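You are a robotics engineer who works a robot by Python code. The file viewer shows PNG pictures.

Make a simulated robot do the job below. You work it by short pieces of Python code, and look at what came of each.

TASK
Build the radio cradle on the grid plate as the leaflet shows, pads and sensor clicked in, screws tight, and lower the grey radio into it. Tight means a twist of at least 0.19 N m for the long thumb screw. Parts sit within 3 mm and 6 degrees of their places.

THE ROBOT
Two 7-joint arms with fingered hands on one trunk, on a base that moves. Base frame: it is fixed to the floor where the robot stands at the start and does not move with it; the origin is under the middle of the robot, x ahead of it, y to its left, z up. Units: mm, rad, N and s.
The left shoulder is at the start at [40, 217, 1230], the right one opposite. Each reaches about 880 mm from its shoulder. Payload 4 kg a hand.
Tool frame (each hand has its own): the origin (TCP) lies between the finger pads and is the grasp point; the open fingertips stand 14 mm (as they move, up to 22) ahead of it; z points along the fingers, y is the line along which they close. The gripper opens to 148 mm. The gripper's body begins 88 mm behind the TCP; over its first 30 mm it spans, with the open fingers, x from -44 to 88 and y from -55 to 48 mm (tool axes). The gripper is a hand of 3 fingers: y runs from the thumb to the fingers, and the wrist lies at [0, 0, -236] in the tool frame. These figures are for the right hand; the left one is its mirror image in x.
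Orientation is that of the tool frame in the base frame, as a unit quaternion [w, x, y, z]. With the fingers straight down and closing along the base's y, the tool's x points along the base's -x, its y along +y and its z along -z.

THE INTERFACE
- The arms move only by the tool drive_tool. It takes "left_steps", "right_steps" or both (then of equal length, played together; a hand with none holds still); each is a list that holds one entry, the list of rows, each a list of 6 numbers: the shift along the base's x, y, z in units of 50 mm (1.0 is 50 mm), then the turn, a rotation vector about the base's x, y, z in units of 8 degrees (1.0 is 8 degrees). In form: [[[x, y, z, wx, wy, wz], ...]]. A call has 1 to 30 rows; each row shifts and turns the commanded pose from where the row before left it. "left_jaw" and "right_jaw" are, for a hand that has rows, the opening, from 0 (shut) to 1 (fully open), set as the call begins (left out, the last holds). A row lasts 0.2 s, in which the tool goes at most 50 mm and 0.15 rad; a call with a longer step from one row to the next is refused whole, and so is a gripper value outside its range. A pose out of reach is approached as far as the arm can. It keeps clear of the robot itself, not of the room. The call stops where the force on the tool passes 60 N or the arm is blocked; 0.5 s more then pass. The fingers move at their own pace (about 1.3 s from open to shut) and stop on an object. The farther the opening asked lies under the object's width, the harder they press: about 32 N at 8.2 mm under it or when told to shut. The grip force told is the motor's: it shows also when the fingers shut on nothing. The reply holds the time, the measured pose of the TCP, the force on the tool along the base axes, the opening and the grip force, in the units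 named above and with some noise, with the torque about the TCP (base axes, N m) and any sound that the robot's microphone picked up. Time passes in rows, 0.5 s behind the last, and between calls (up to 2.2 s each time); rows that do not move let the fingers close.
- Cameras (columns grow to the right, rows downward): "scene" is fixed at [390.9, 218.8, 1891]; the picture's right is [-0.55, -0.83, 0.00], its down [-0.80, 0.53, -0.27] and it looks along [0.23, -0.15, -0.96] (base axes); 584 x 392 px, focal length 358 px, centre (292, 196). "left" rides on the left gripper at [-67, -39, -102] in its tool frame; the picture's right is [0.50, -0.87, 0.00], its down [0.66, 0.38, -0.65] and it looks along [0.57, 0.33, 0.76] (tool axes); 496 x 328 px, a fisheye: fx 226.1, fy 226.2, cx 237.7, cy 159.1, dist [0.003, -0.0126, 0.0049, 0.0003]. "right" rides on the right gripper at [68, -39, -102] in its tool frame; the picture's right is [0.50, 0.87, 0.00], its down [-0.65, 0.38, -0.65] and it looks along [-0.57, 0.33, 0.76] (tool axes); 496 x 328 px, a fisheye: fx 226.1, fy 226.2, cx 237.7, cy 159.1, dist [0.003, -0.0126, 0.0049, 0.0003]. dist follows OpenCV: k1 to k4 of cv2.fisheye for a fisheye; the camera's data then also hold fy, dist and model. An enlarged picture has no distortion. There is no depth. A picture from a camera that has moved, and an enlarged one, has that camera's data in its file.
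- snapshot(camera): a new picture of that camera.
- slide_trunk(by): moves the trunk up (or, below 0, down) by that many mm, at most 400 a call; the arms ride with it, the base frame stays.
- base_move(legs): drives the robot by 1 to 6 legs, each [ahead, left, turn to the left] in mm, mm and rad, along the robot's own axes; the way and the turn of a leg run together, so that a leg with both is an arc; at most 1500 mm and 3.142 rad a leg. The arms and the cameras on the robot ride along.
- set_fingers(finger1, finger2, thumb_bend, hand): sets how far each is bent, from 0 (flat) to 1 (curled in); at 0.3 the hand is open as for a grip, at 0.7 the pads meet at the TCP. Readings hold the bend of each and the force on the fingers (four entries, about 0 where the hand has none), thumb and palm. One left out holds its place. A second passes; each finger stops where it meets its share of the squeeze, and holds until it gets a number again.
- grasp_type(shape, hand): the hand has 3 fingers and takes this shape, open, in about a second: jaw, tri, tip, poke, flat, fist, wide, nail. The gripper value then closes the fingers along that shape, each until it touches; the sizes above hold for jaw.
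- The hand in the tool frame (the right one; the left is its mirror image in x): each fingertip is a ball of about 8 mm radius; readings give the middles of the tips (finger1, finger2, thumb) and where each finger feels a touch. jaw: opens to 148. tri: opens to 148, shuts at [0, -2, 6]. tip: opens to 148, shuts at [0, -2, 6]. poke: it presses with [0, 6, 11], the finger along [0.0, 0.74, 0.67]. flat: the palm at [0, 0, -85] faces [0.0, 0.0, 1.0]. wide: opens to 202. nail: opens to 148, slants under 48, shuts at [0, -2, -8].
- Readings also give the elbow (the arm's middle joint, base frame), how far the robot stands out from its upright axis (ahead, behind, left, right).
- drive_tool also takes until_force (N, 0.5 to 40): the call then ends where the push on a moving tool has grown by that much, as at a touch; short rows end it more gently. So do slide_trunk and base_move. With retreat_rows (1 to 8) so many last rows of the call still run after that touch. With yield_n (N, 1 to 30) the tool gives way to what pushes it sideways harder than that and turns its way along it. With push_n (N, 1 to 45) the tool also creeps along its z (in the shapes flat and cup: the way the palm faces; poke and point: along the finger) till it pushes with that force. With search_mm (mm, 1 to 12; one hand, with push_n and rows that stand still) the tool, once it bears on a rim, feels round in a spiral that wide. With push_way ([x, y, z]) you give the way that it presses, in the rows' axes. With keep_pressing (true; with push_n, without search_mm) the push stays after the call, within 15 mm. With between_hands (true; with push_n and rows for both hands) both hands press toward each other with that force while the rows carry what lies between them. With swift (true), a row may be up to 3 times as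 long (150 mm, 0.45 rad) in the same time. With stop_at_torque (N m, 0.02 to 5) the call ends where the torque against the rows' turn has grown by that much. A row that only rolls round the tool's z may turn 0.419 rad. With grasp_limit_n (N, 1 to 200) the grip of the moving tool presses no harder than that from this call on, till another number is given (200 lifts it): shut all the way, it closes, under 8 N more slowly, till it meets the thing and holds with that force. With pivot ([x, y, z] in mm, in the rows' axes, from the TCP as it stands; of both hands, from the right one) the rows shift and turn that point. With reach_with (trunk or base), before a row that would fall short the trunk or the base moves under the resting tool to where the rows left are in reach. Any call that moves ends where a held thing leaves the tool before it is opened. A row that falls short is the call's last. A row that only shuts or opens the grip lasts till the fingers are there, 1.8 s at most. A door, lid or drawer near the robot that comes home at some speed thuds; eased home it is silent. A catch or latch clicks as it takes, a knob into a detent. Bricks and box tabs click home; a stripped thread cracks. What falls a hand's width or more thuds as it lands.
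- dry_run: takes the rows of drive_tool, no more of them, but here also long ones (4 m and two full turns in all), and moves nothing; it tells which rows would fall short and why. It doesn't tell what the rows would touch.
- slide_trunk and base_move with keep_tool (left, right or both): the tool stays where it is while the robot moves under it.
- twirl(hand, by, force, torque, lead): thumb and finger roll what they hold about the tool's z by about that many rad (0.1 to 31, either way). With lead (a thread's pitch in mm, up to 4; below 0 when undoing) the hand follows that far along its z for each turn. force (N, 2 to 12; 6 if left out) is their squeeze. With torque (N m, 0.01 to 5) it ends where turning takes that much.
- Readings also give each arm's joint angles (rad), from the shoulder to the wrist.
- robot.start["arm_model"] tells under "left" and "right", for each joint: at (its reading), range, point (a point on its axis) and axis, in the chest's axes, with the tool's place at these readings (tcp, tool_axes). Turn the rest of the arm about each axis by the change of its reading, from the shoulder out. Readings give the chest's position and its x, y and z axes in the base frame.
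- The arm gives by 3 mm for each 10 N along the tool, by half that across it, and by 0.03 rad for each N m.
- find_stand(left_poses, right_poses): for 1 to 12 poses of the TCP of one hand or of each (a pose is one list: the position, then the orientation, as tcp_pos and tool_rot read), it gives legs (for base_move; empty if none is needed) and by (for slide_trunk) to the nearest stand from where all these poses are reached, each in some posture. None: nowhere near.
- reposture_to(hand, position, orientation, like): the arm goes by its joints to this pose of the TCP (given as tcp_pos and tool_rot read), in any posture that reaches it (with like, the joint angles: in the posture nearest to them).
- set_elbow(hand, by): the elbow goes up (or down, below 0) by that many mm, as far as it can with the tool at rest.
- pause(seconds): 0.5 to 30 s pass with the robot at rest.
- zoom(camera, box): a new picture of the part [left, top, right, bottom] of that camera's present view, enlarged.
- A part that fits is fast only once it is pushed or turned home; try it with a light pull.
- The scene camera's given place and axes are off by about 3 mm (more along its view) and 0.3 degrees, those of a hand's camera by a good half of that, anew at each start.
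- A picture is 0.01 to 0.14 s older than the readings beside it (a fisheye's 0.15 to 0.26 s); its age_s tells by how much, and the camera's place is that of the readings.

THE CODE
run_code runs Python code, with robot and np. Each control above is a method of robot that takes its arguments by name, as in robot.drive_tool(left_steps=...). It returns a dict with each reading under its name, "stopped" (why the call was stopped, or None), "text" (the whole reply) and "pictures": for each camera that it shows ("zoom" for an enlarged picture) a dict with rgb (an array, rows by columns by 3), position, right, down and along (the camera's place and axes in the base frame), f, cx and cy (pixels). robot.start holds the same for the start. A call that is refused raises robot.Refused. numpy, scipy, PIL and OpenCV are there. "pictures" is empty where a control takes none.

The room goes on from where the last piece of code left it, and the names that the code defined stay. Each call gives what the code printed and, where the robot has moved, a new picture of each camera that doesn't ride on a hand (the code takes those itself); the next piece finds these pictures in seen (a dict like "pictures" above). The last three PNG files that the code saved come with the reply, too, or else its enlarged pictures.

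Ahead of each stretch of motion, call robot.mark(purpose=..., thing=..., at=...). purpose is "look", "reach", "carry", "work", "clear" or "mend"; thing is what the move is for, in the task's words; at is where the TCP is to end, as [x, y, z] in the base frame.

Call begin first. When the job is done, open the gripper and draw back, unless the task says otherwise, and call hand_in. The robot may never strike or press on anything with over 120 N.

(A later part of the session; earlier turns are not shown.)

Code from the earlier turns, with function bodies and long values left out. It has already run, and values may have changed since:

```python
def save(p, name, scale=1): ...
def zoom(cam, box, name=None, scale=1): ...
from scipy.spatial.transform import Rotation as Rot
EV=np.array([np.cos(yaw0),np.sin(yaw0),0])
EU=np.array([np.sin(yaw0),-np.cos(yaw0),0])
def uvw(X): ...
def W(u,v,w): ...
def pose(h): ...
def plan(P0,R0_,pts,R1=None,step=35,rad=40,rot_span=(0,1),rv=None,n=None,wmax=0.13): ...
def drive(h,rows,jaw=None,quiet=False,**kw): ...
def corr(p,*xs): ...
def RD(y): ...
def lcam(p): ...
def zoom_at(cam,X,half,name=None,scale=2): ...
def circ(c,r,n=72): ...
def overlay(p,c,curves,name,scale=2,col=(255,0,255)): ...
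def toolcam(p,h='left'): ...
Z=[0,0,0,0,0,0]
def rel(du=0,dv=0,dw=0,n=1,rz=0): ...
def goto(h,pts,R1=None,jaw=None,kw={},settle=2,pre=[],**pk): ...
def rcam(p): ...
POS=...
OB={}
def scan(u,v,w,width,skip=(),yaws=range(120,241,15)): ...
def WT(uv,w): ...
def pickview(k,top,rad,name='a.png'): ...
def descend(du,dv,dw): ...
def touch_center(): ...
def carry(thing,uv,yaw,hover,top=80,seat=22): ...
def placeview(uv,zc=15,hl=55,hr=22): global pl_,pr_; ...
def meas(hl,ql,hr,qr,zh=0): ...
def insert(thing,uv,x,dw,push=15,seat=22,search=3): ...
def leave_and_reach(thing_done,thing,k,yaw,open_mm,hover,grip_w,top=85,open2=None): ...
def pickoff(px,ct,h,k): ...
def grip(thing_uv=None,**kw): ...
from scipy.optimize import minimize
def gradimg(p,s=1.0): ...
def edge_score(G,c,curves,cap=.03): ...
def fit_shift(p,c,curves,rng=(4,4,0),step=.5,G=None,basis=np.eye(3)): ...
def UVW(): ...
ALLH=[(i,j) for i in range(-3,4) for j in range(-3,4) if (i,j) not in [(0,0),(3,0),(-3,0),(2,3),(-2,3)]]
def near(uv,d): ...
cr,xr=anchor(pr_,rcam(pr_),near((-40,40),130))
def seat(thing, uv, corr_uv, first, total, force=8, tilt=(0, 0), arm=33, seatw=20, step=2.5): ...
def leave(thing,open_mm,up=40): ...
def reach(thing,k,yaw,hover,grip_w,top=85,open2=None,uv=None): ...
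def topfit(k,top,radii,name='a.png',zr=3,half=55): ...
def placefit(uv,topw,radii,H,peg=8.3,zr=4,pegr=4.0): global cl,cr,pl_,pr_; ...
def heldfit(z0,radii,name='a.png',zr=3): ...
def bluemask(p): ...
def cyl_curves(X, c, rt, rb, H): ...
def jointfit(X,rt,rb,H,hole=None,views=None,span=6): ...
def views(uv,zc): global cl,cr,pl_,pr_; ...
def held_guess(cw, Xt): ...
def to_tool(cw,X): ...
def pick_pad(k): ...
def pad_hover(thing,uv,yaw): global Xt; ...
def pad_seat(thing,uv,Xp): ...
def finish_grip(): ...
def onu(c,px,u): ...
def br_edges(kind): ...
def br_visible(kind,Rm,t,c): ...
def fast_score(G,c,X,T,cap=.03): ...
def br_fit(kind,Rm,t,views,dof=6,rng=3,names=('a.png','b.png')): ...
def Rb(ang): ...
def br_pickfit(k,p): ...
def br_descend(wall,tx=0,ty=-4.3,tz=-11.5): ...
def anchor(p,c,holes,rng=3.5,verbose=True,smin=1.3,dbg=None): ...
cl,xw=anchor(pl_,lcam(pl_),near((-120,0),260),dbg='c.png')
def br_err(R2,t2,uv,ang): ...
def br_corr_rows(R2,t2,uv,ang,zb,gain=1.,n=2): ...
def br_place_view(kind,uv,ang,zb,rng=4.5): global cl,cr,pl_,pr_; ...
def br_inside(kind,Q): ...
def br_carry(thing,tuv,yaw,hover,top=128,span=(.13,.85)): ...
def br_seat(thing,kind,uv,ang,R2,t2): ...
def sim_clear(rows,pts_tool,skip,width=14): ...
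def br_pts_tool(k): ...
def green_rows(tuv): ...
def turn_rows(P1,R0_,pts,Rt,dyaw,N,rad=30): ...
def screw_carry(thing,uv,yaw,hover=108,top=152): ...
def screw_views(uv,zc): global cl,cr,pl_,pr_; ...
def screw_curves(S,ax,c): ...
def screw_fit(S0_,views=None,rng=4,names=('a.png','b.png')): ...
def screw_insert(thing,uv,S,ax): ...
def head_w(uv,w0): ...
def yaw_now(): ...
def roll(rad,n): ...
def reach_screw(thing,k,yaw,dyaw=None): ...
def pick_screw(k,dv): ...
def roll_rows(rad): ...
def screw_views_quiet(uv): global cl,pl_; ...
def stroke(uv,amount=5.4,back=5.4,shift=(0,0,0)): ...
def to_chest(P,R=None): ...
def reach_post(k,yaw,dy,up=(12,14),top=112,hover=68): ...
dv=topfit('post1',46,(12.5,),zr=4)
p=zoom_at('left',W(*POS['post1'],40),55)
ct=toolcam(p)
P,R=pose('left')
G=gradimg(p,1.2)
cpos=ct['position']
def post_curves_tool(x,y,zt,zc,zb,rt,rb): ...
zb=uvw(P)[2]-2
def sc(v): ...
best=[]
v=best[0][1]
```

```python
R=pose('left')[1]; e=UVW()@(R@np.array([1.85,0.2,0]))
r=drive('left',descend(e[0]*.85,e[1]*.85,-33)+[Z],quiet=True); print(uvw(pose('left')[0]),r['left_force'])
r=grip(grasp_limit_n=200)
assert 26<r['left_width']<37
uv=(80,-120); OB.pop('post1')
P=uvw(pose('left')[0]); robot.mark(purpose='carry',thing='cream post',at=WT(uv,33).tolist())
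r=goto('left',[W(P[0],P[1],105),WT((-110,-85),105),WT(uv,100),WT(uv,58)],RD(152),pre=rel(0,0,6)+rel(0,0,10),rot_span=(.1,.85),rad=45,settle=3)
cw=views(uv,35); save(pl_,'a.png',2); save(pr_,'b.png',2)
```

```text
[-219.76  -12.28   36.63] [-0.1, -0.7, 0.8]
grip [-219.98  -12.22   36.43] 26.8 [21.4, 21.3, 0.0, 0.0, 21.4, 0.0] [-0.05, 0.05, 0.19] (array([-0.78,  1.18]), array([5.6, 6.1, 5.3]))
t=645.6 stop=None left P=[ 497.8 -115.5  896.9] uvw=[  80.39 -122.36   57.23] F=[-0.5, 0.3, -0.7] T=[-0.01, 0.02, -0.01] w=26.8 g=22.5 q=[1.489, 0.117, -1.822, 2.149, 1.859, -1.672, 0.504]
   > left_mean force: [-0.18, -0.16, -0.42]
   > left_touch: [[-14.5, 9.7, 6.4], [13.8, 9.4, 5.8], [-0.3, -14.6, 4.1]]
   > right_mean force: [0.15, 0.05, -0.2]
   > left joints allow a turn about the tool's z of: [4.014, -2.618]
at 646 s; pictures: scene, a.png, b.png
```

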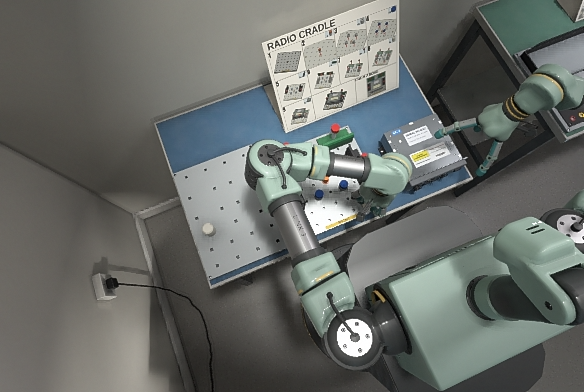

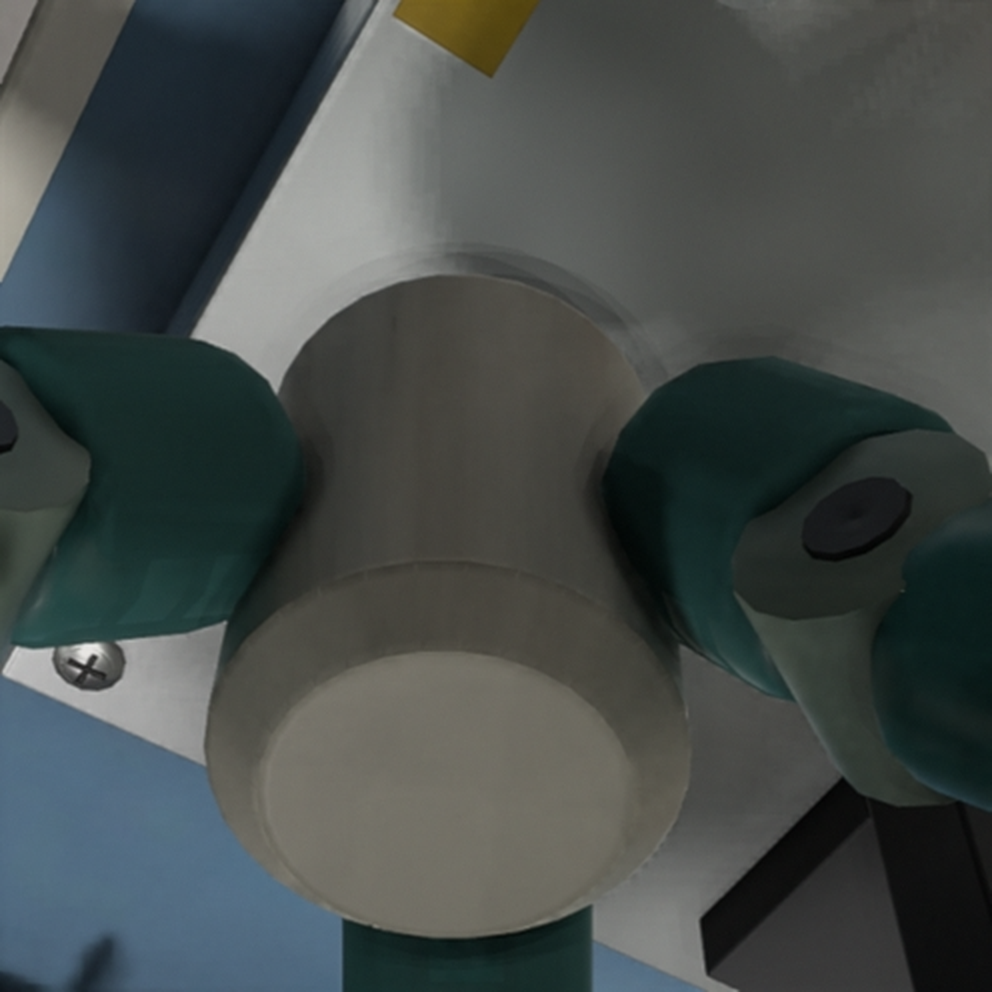

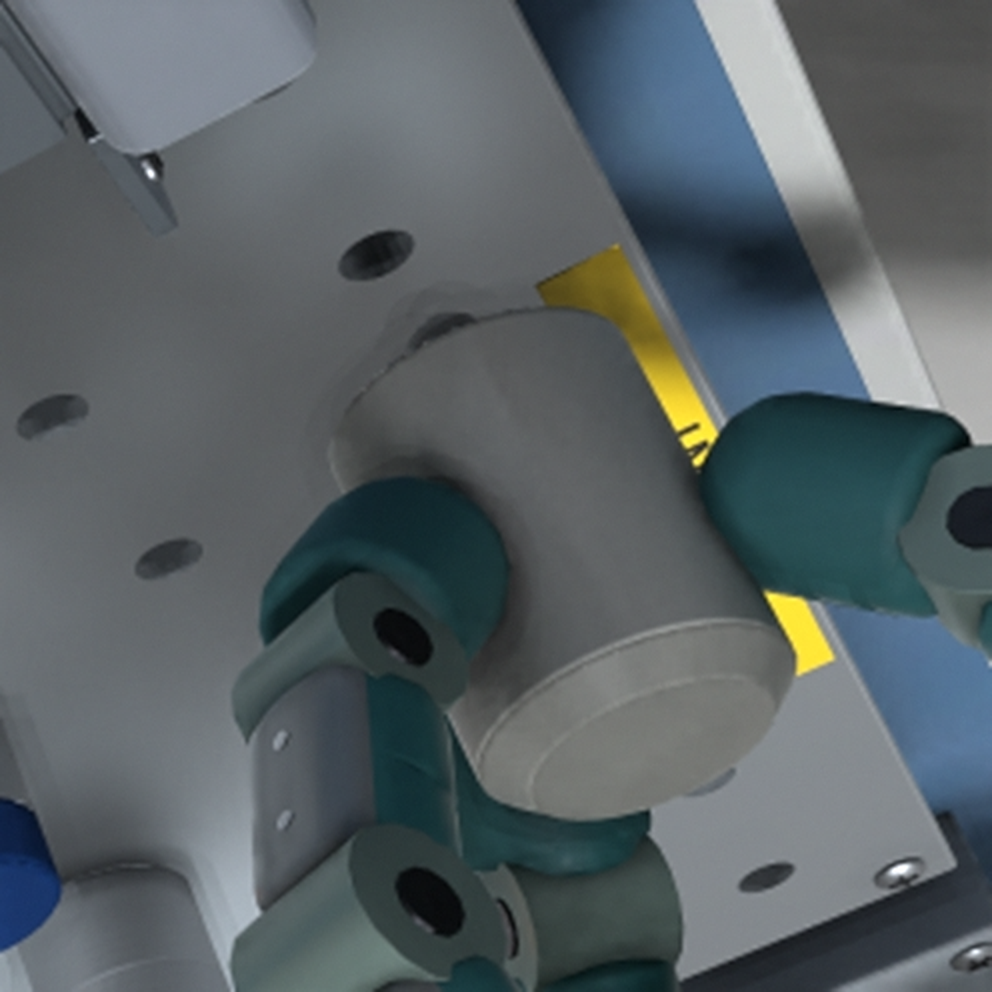

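```python
PR,PT,PH,PC=16.8,12.77,44.8,4.05
def post_curves(B,ax,c):
    d=c['position']-B; n=np.cross(ax,d); n/=np.linalg.norm(n); f=np.cross(n,ax); dh=d@f; h=np.arccos(PR/dh)
    ring=lambda a,r,z:B+ax*z+r*(np.cos(a)[:,None]*f+np.sin(a)[:,None]*n)
    out=[ring(np.linspace(-h,h,40),PR,0)]
    for t in(-h,h): out.append(np.linspace(ring(np.array([t]),PR,1)[0],ring(np.array([t]),PR,PH-PC-1)[0],30))
    out.append(ring(np.linspace(-2.2,2.2,60),PR,PH-PC)); out.append(ring(np.linspace(0,2*np.pi,50),PT,PH)); return out
def post_views(uv,zc):
    global pl_,pr_,cl,cr
    pw=zoom_at('left',W(*uv,10),150); save(pw,'c.png',2); cw,xw=anchor(pw,lcam(pw),near(uv,250))
    pl_=zoom_at('left',W(*uv,zc),62); cl=corr(lcam(pl_),xw)
    pw=zoom_at('right',W(uv[0]*.5,-60,0),75); cw,xr=anchor(pw,rcam(pw),ALLH)
    pr_=zoom_at('right',W(*uv,zc),24); cr=corr(rcam(pr_),xr)
def post_fit(B0,rng=4):
    vs=[(pl_,cl),(pr_,cr)]; Gs=[[gradimg(p,s) for p,c in vs] for s in(2.5,1.)]
    def geo(x):
        ax=np.array([np.radians(x[3]),np.radians(x[4]),1.])@UVW(); return B0+x[:3]@UVW(),ax/np.linalg.norm(ax)
    def sc(x,lv):
        B,ax=geo(x); t=0
        for G,(p,c) in zip(Gs[lv],vs):
            E=post_curves(B,ax,c); t+=fast_score(G,c,np.vstack(E),np.vstack([np.gradient(e,axis=0) for e in E])*.1)
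        return t
    g=np.arange(-rng,rng+.1,2.)
    cands=sorted((-sc(np.array([a,b,z,tu,tv]),0),(a,b,z,tu,tv)) for a in g for b in g for z in(-2,0,2.) for tu in(-2,0,2.) for tv in(-2,0,2.))[:6]
    res=[]
    for _,x in cands:
        x=np.array(x)
        for lv,st_ in((0,1.),(1,.4)):
            s=minimize(lambda y:-sc(y,lv),x,method='Nelder-Mead',options=dict(xatol=.03,fatol=1e-4,maxfev=500,initial_simplex=np.vstack([x,x+st_*np.eye(5)]))); x=s.x
        res.append((s.fun,tuple(x)))
    fun,x=min(res); x=np.array(x); B,ax=geo(x)
    for (p,c),nm in zip(vs,('a.png','b.png')): overlay(p,c,[e[::2] for e in post_curves(B,ax,c)],nm)
    print('base',uvw(B),'lean deg',x[3:],'peg tip',uvw(B-ax*9),'score',round(-fun,2)); return B,ax,x[3:]
post_views(uv,40); B,ax,lean=post_fit(held_guess(cl,[0,0,34.4]))
```

```text
anchor 6 / 24 cam shift uvw [ 0.13  0.   -1.63] rot [-0.02  0.02 -0.02] med px 0.1202676765267654
 anchor 8 / 42 cam shift uvw [-1.09  0.66  0.03] rot [-0.    0.04  0.02] med px 0.09668861066461432
base [  80.85 -122.51   24.86] lean deg [ 0.59 -1.1 ] peg tip [  80.75 -122.33   15.86] score 3.26
at 646 s; pictures: c.png, a.png, b.png
```

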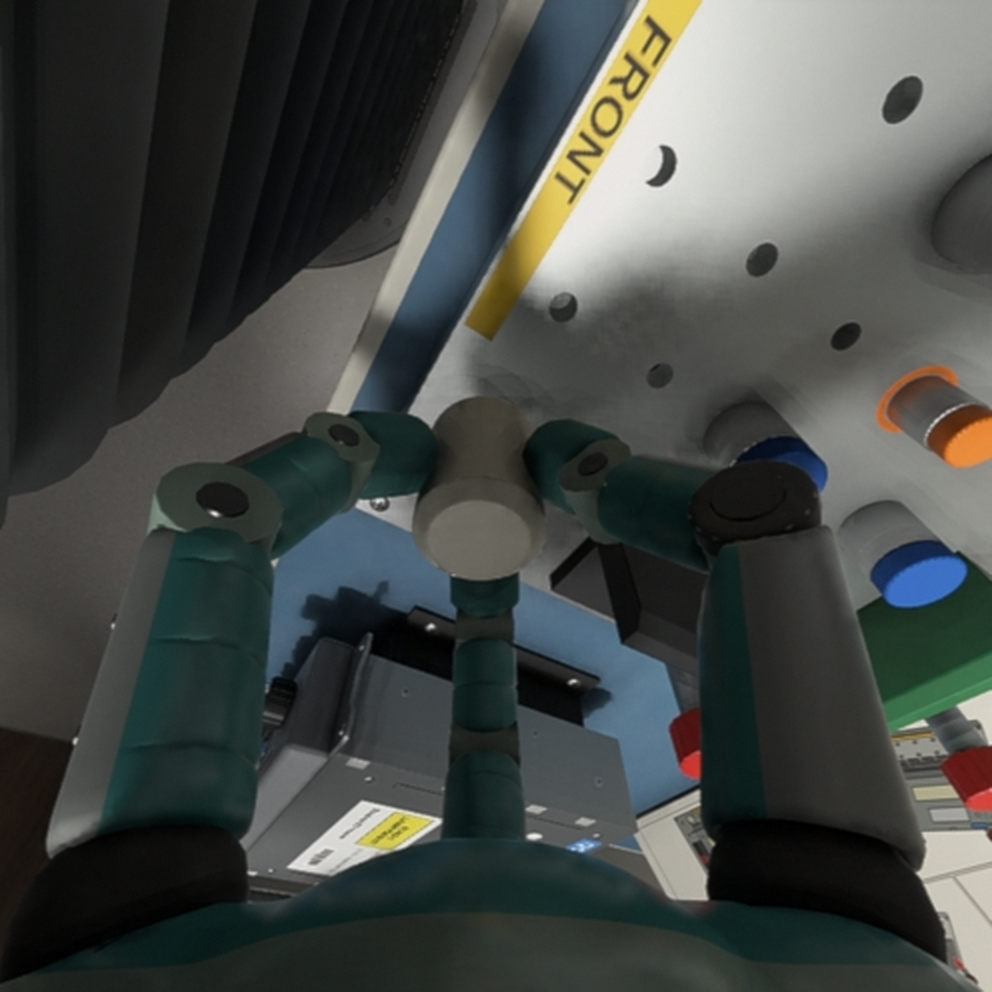

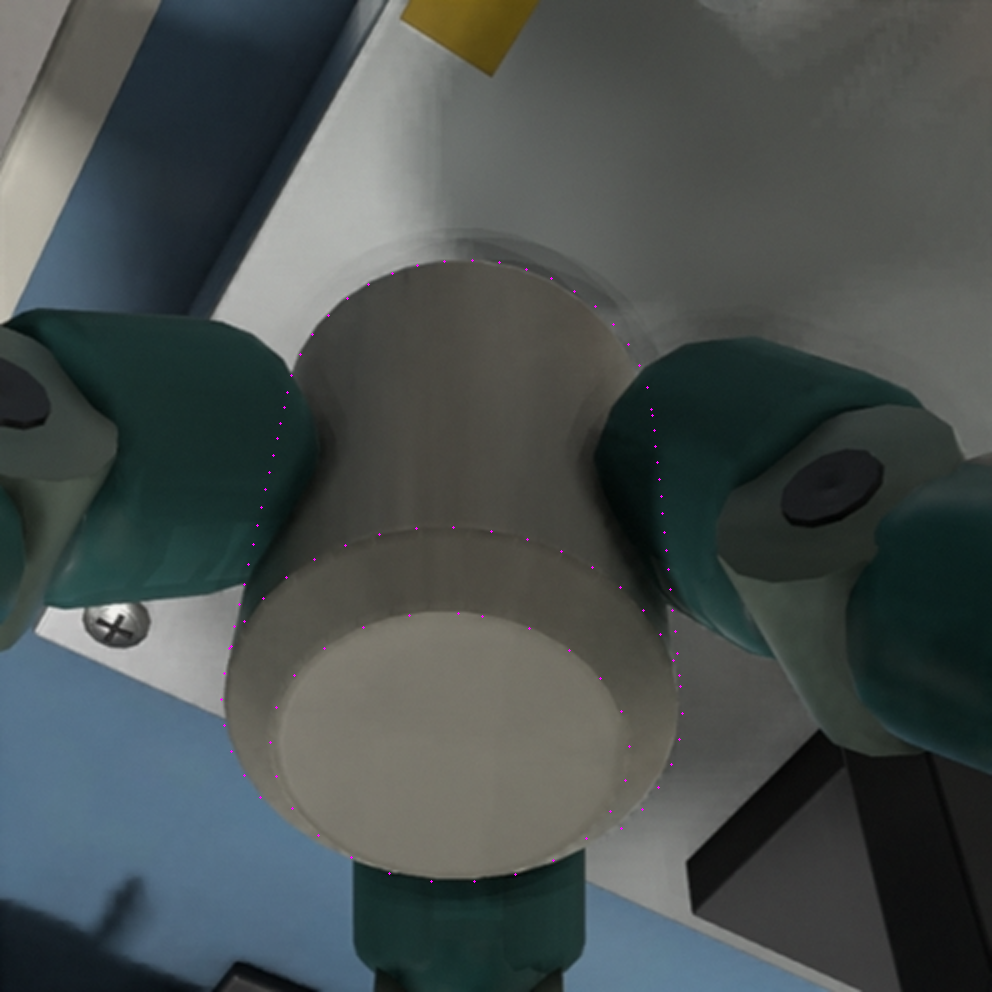

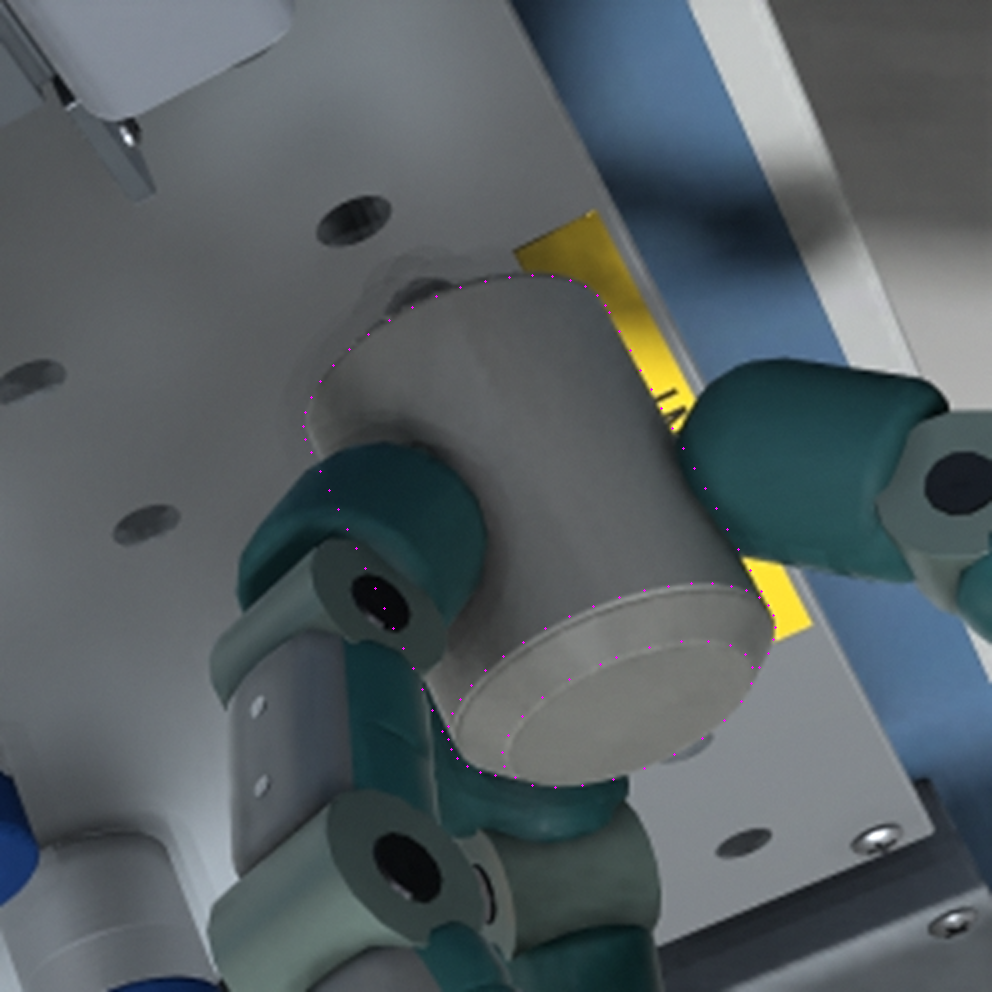

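```python
PR,PT,PH,PC=16.55,12.55,44.2,4.0
def post_seat(uv,B,ax,lean):
    Bt=to_tool(cl,B); tip=uvw(B-ax*9); e=np.array(uv)-tip[:2]
    tu,tv=np.radians(lean)*.7; rv=np.cross(tu*EU+tv*EV,[0,0,1.]); sh=-(tu*EU+tv*EV)*42
    d=e[0]*.9*EU+e[1]*.9*EV+sh; first=14-uvw(B)[2]
    rows=[[*((d*f+np.array([0,0,first*.5]))/50),*(rv*f/np.radians(8))] for f in (.75,.25)]
    drive('left',[list(map(float,x)) for x in rows]+[Z]*2,quiet=True)
    post_views(uv,30); B,ax,lean=post_fit(held_guess(cl,Bt),rng=2)
    e=np.array(uv)-uvw(B-ax*9)[:2]; assert np.hypot(*e)<3; e=e*.85 if np.hypot(*e)>.5 else e*0
    robot.mark(purpose='work',thing='cream post',at=WT(uv,33).tolist())
    r=drive('left',rel(e[0],e[1],-1)+rel(0,0,-18,8),until_force=10)
    post_views(uv,22); return post_fit(held_guess(cl,Bt),rng=2)
B,ax,lean=post_seat(uv,B,ax,lean)
```

```text
anchor 6 / 22 cam shift uvw [ 1.44 -1.7   0.45] rot [-0.01  0.02 -0.04] med px 0.05035506555225311
 anchor 8 / 42 cam shift uvw [-0.02  0.36  0.66] rot [0.01 0.   0.05] med px 0.15053058501288774
base [  79.82 -120.28   14.87] lean deg [ 0.11 -0.84] peg tip [  79.8  -120.15    5.87] score 3.39
t=649.0 stop=stopped in row 9 (left hand): the force on the tool changed by as much as was asked; the commanded pose now lies on the row's line, as far along as the tool got left P=[ 502.6 -114.8  872.7] uvw=[  78.8  -117.78   33.03] F=[-0.5, 0.0, 2.0] T=[0.02, -0.01, 0.0] w=27.2 g=32.2 q=[1.41, 0.136, -1.833, 2.107, 1.794, -1.679, 0.463]
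   > left_touch: [[-14.7, 9.1, 5.6], [14.9, 9.3, 5.0], [0.4, -15.3, 5.7]]
   > left joints allow a turn about the tool's z of: [3.84, -2.618]
   > stopped in row 9 (left hand): the force on the tool changed by as much as was asked; the commanded pose now lies on the row's line, as far along as the tool got
 anchor 5 / 20 cam shift uvw [ 1.74 -0.21 -0.86] rot [-0.02  0.05 -0.05] med px 0.06142124487442402
 anchor 8 / 42 cam shift uvw [-0.7   0.57  0.05] rot [0.   0.05 0.02] med px 0.0653860314805712
base [  80.35 -119.34    1.34] lean deg [-0.19  0.21] peg tip [  80.38 -119.37   -7.66] score 3.36
at 649 s; pictures: scene, c.png, a.png, b.png
```

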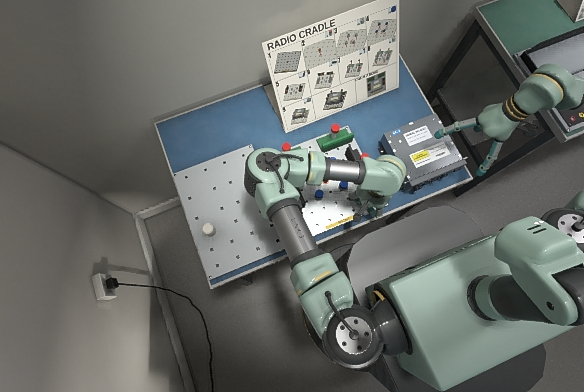

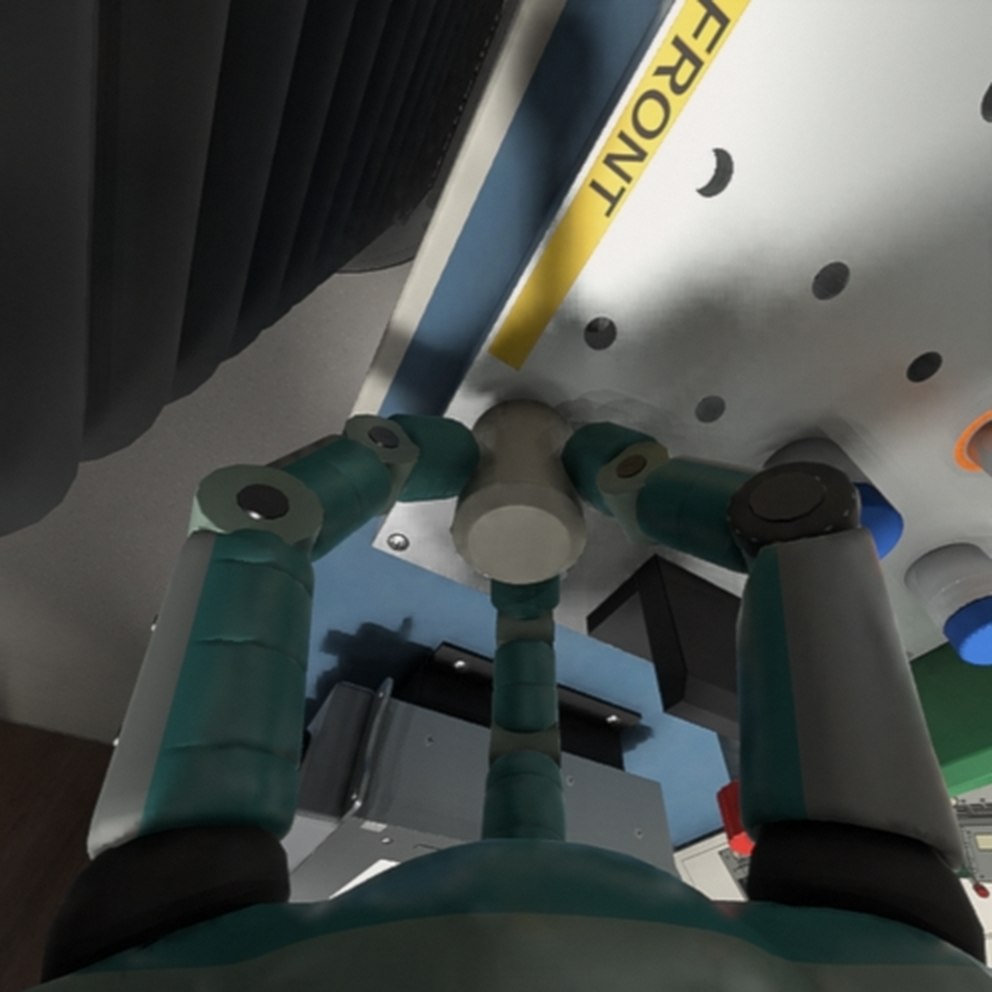

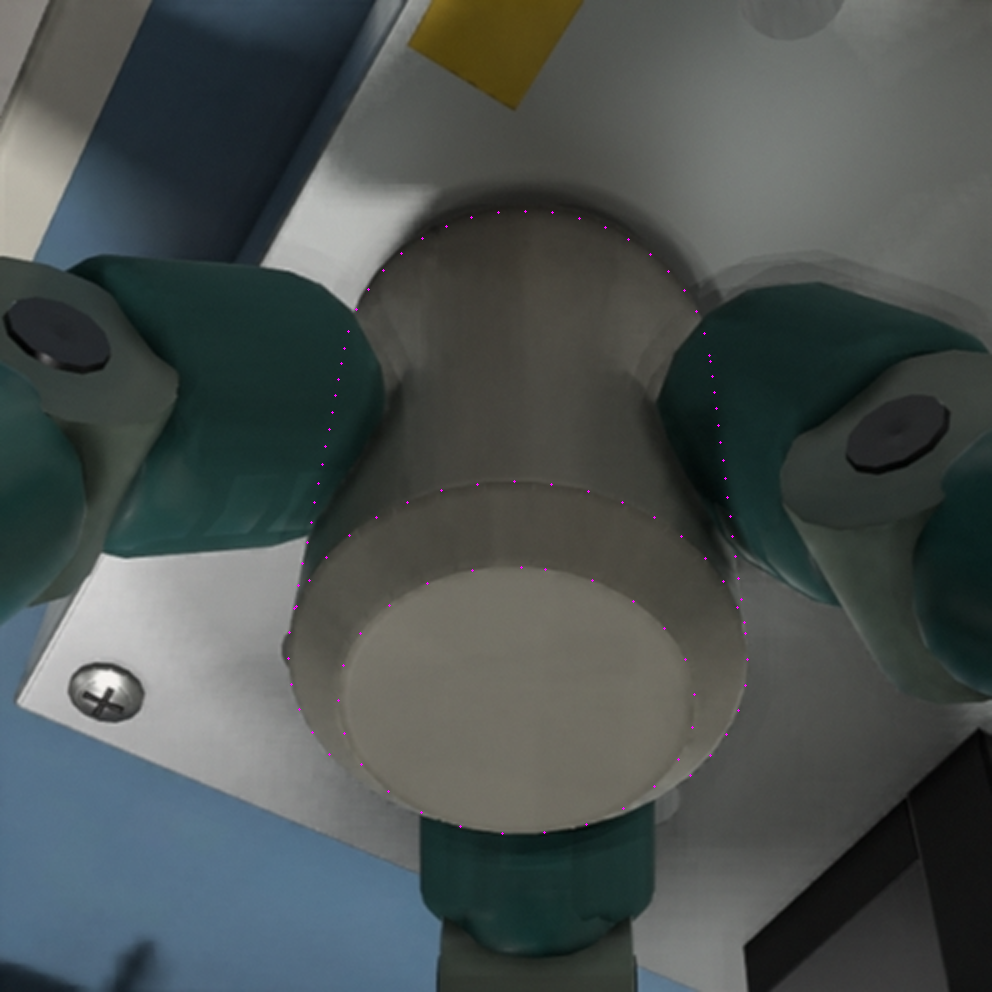

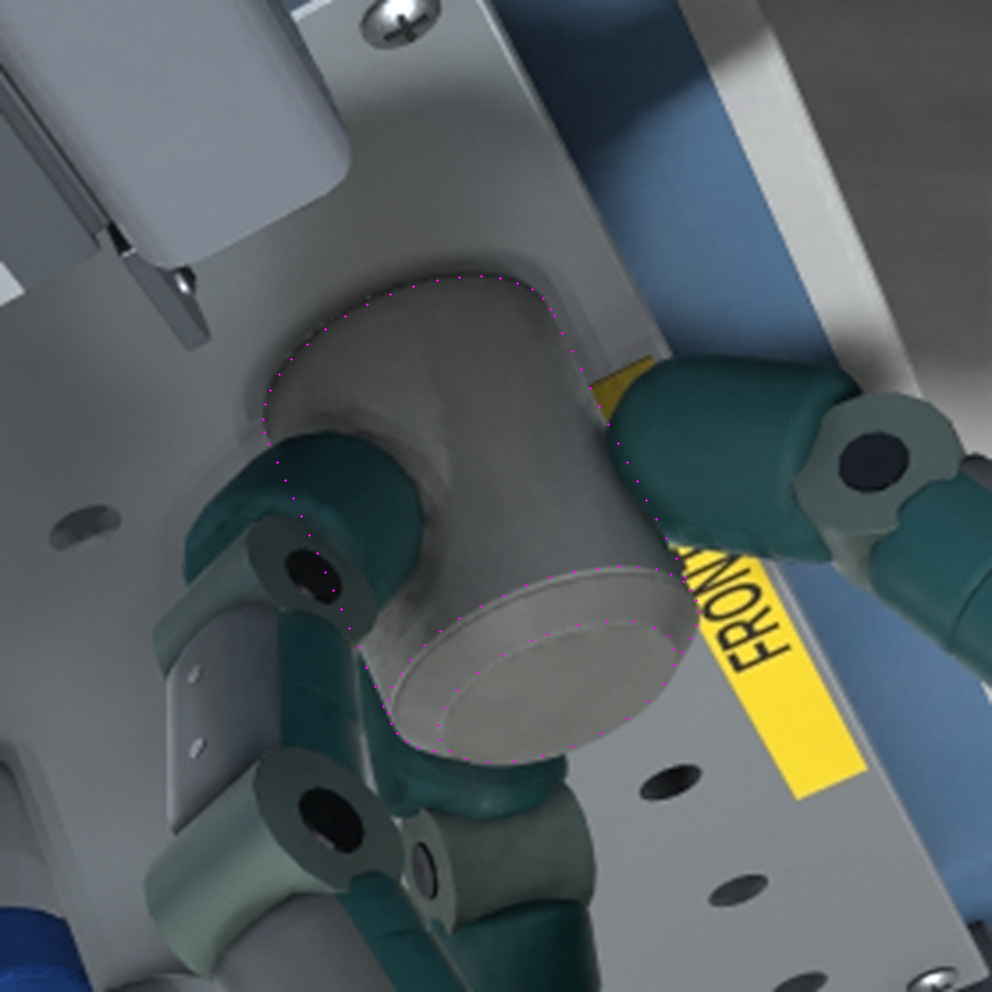

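```python
RV=[]
pw=zoom_at('left',W(*uv,10),150); cw,xw=anchor(pw,lcam(pw),near(uv,250))
p=zoom_at('left',W(215,-40,30),70); RV.append((p,corr(lcam(p),xw))); save(p,'b.png',2)
OB['post1']=[('c',80,-120,16.6,45)]
leave('cream post',46)
k='post2'; P0,R0_=pose('left'); P=uvw(P0)
robot.mark(purpose='reach',thing='cream post',at=WT(POS[k],36).tolist())
rows=rel(0,0,12)+plan(P0+[0,0,12],R0_,[W(P[0],P[1],88),WT((-120,-110),88),WT(POS[k],85),WT(POS[k],68)],RD(165),rad=30,rot_span=(.2,.9),step=40)+[Z]*3
c=sim_clear(rows,None,[k],46); print(len(rows),c); assert c[0]>3
r=drive('left',rows)
dv=topfit('post2',46.5,(12.6,),zr=3); print(dv)
```

```text
anchor 5 / 20 cam shift uvw [ 1.74 -0.2  -0.86] rot [-0.02  0.06 -0.07] med px 0.045637371874079236
21 (np.float64(4.2), 'post1', 0)
t=655.3 stop=None left P=[692.4 315.8 906.9] uvw=[-379.94  -12.9    67.23] F=[0.7, -0.1, -0.3] T=[0.0, 0.01, -0.02] w=46.7 g=0.2 q=[1.44, 1.281, -1.688, 1.861, 1.944, -1.614, -0.759]
   > left_mean force: [0.25, 0.05, -0.15]
   > right_mean force: [0.06, 0.16, -0.03]
   > left joints allow a turn about the tool's z of: [2.269, -3.84]
top in tool [ 0.9  0.7 21.1] score 1.5 vision duvw [  0.86   0.65 -21.1 ] world duvw [ -0.66  -2.2  -20.73]
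[  0.86   0.65 -21.1 ]
at 655 s; pictures: scene, b.png, a.png
```

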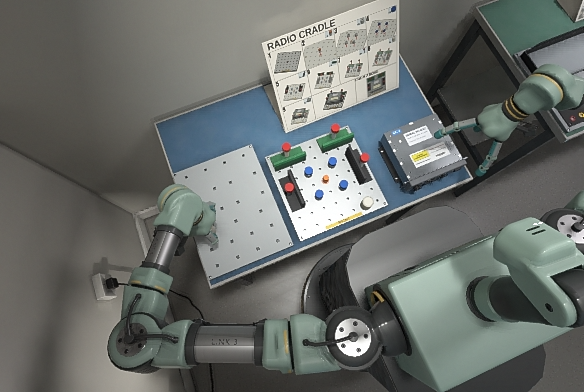

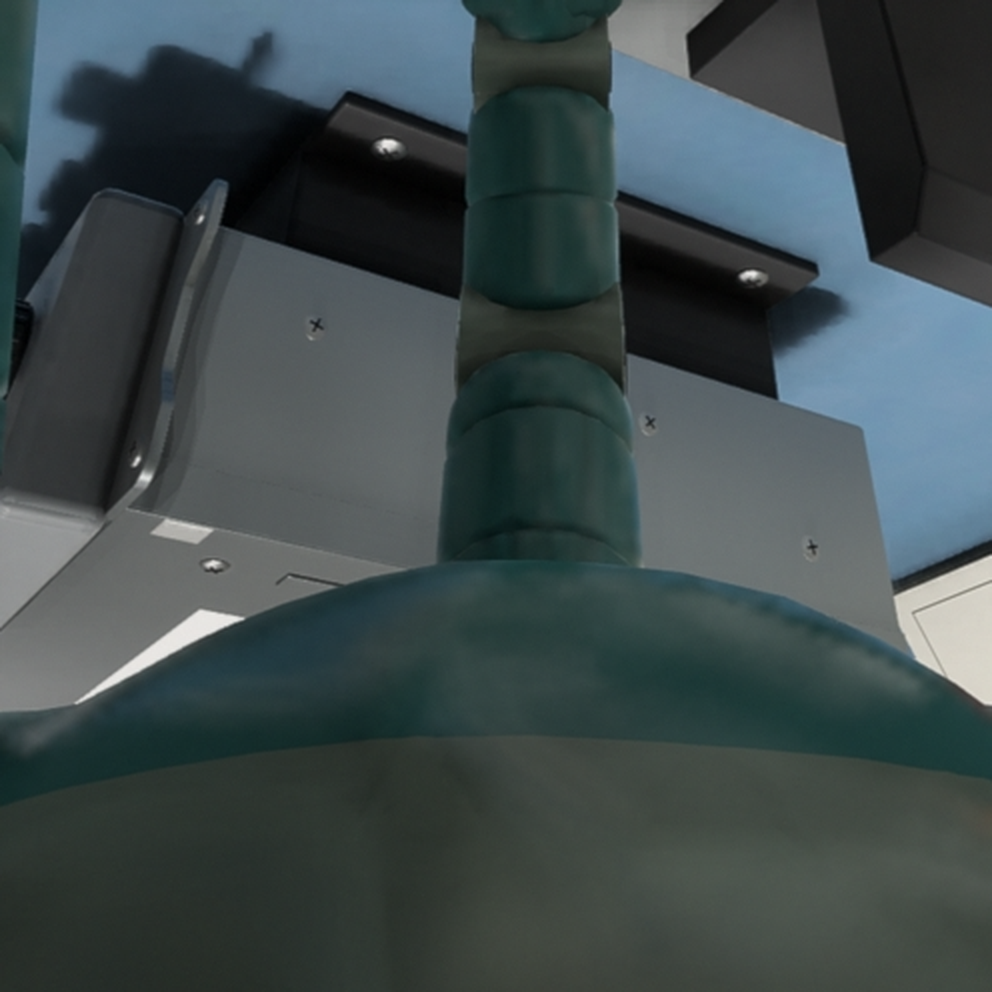

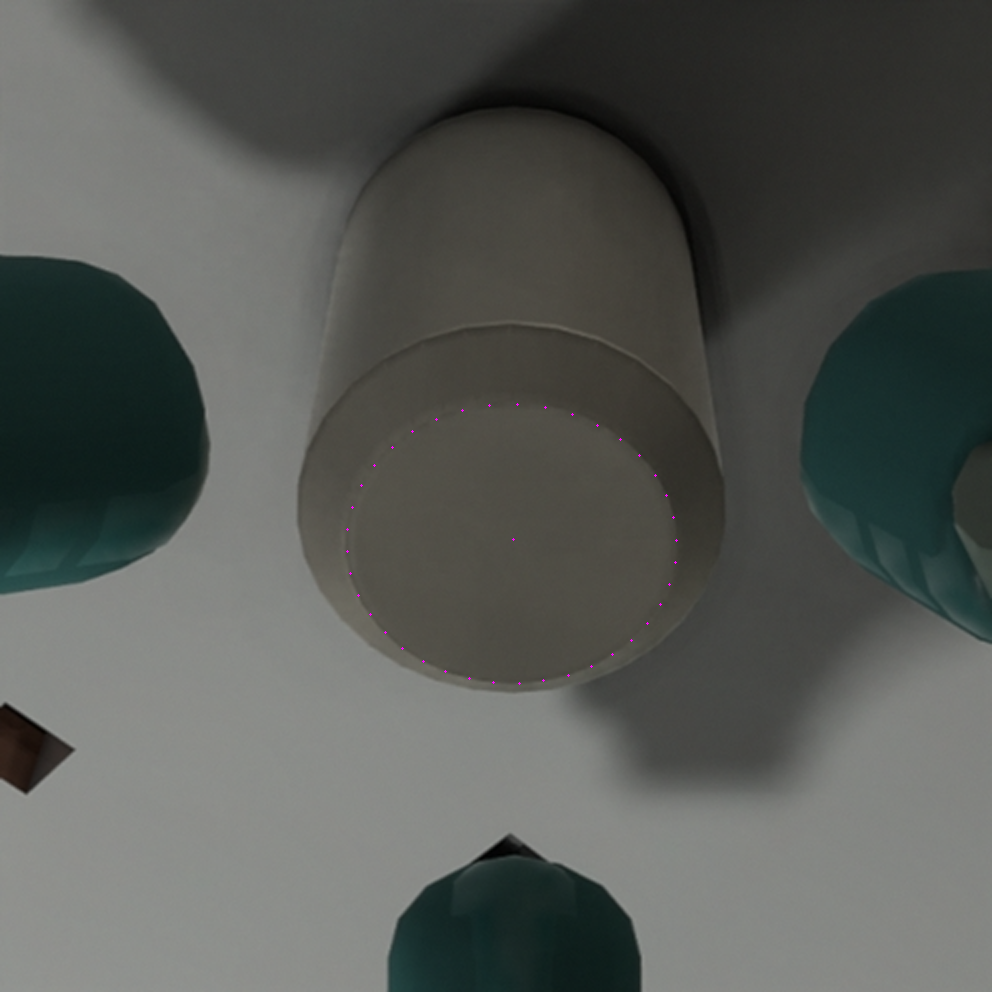

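```python
R=pose('left')[1]; e=UVW()@(R@np.array([1.2,-0.2,0]))
r=drive('left',descend(e[0]*.85,e[1]*.85,-31.5)+[Z],quiet=True); print(uvw(pose('left')[0]),r['left_force'])
r=grip(grasp_limit_n=200)
assert 25<r['left_width']<37
uv=(-80,-120); OB.pop('post2')
P=uvw(pose('left')[0]); robot.mark(purpose='carry',thing='cream post',at=WT(uv,33).tolist())
r=goto('left',[W(P[0],P[1],80),WT((-190,-110),80),WT(uv,78),WT(uv,58)],RD(158),pre=rel(0,0,6)+rel(0,0,10),rot_span=(.1,.85),rad=40,settle=3)
post_views(uv,40); B,ax,lean=post_fit(held_guess(cl,[0,0,33.5]))
```

```text
[-381.24  -14.07   36.13] [-0.4, -0.5, 0.1]
grip [-381.22  -14.17   35.93] 28.2 [22.3, 21.2, 0.1, 0.1, 21.7, 0.1] [0.07, 0.42, 0.08] (array([0.01, 0.69]), array([5.3, 4.4, 5.5]))
t=662.2 stop=None left P=[530.3  41.5 898.5] uvw=[ -79.92 -120.16   58.83] F=[1.0, 0.5, -1.0] T=[0.01, -0.03, 0.01] w=28.1 g=22.7 q=[1.452, 0.616, -1.838, 2.428, 1.773, -1.716, 0.422]
   > left_mean force: [0.23, -0.12, -0.53]
   > left_touch: [[-14.2, 9.3, 4.2], [14.0, 8.8, 5.3], [0.2, -14.9, 5.3]]
   > right_mean force: [0.15, -0.05, 0.23]
   > left joints allow a turn about the tool's z of: [3.491, -2.618]
 anchor 18 / 38 cam shift uvw [ 4.25 -0.55 -0.94] rot [ 0.01 -0.02  0.  ] med px 0.07674436155645026
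 anchor 14 / 40 cam shift uvw [-0.9   0.47 -0.46] rot [-0.04  0.04  0.09] med px 0.08920919091612234
base [ -76.53 -121.64   28.23] lean deg [1.07 0.18] peg tip [ -76.7  -121.67   19.24] score 3.69
at 662 s; pictures: scene, c.png, a.png, b.png
```

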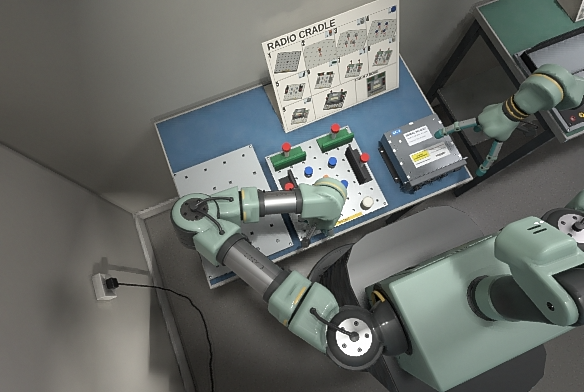

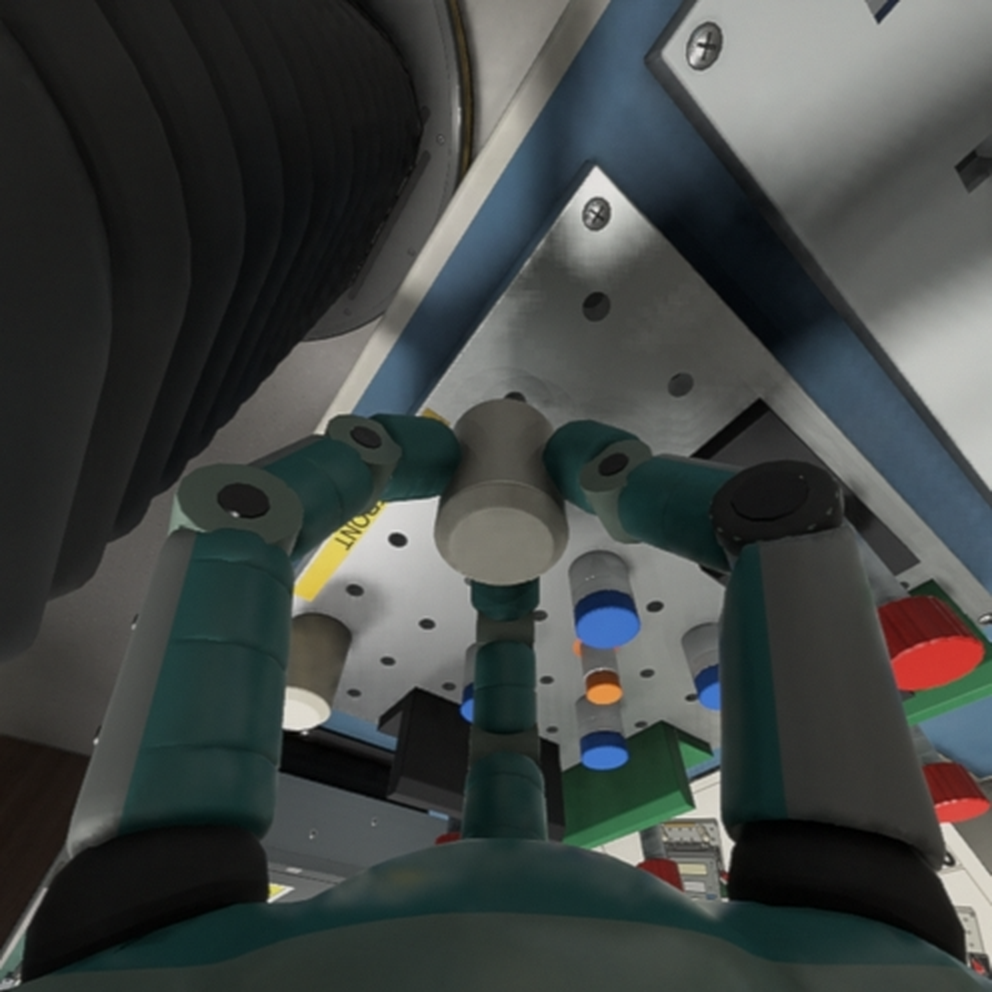

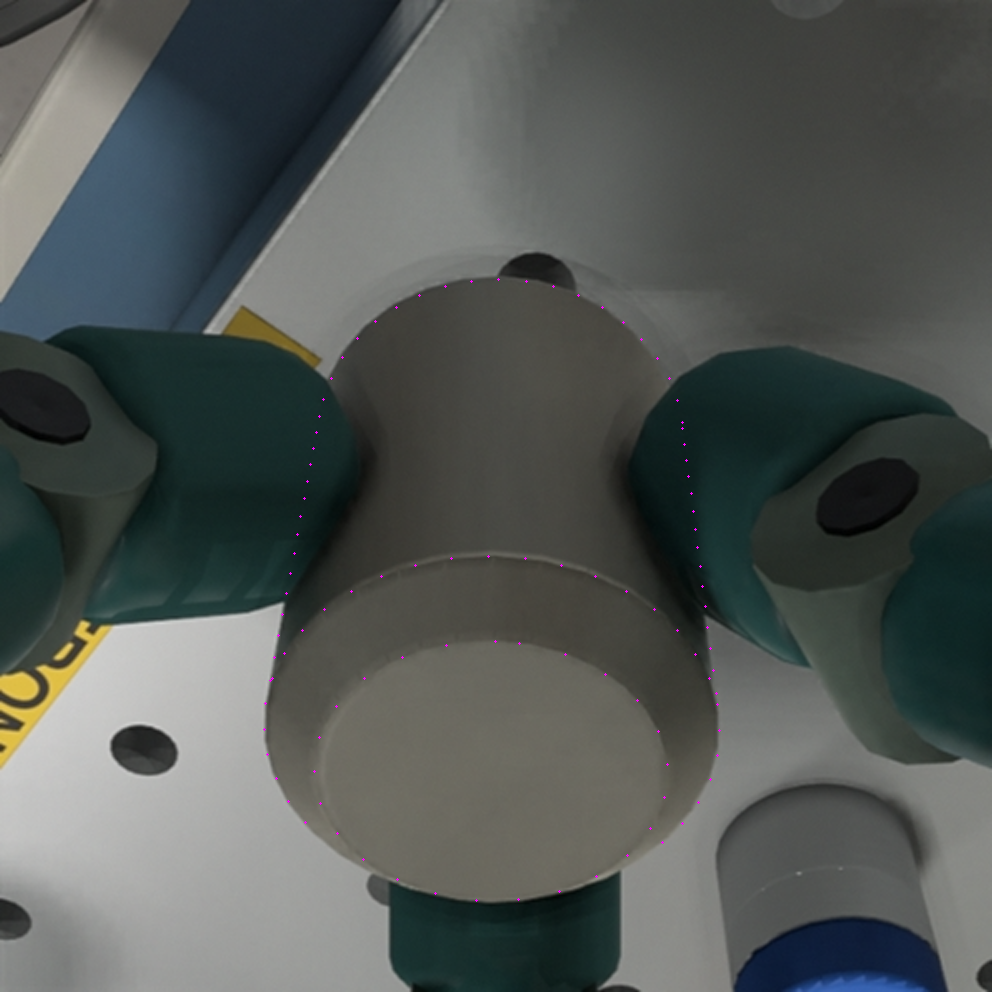

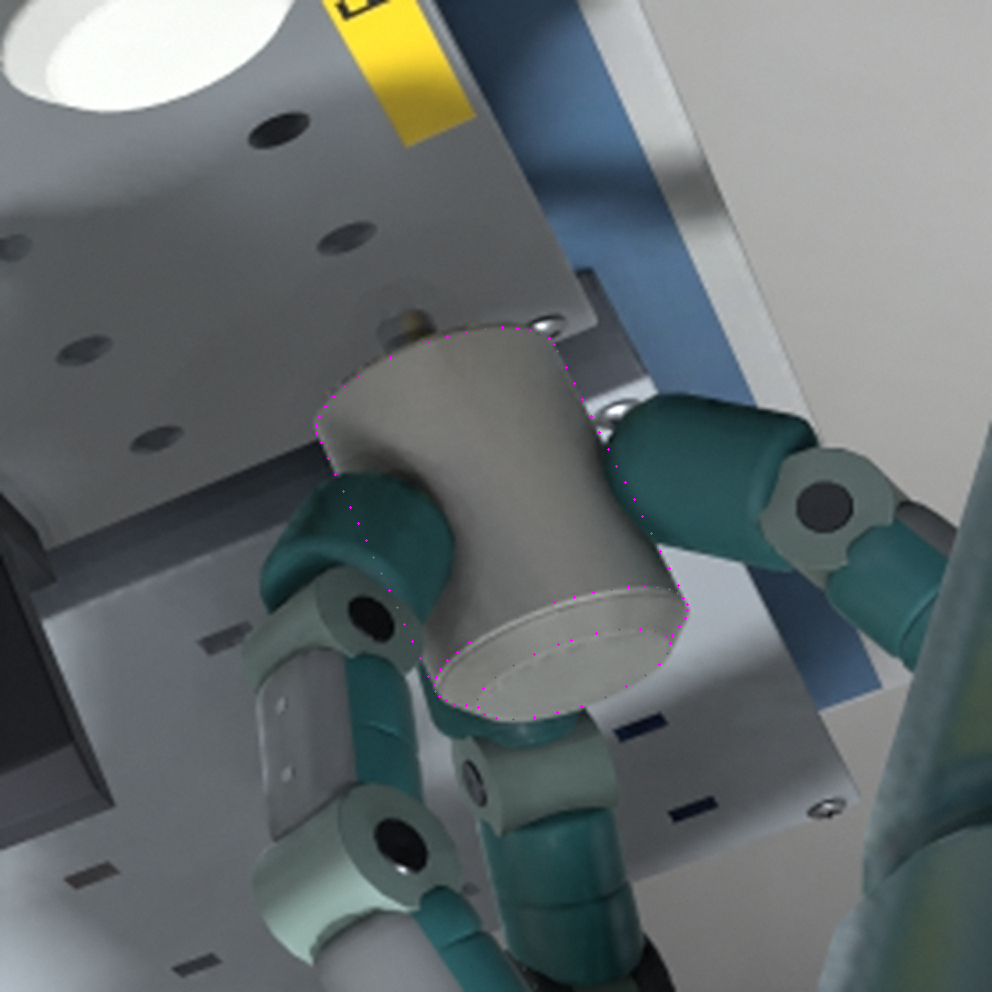

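```python
B,ax,lean=post_seat(uv,B,ax,lean)
```

```text
anchor 17 / 38 cam shift uvw [ 1.95 -0.91 -0.61] rot [ 0.05  0.07 -0.04] med px 0.09345242943953735
 anchor 13 / 40 cam shift uvw [-0.56  0.09  0.38] rot [-0.01 -0.01  0.08] med px 0.08408918059149073
base [ -82.35 -119.46   14.27] lean deg [0.35 0.17] peg tip [ -82.41 -119.48    5.27] score 3.49
t=665.5 stop=stopped in row 9 (left hand): the force on the tool changed by as much as was asked; the commanded pose now lies on the row's line, as far along as the tool got left P=[532.4  43.8 871.4] uvw=[ -82.58 -118.53   31.73] F=[0.0, -0.3, 0.7] T=[0.02, 0.02, 0.01] w=28.3 g=32.0 q=[1.37, 0.639, -1.848, 2.393, 1.674, -1.696, 0.374]
   > left_touch: [[-14.0, 8.4, 4.4], [13.7, 9.6, 4.9], [0.2, -15.1, 4.7]]
   > left joints allow a turn about the tool's z of: [3.316, -2.618]
   > stopped in row 9 (left hand): the force on the tool changed by as much as was asked; the commanded pose now lies on the row's line, as far along as the tool got
 anchor 18 / 37 cam shift uvw [ 2.3  -0.07  0.04] rot [ 0.02 -0.05  0.07] med px 0.07378020693084864
 anchor 12 / 40 cam shift uvw [-0.29  0.31 -0.18] rot [-0.04  0.03  0.03] med px 0.07604418144590852
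base [ -79.89 -119.76    1.29] lean deg [0.13 0.09] peg tip [ -79.91 -119.77   -7.71] score 3.4
at 666 s; pictures: scene, c.png, a.png, b.png
```

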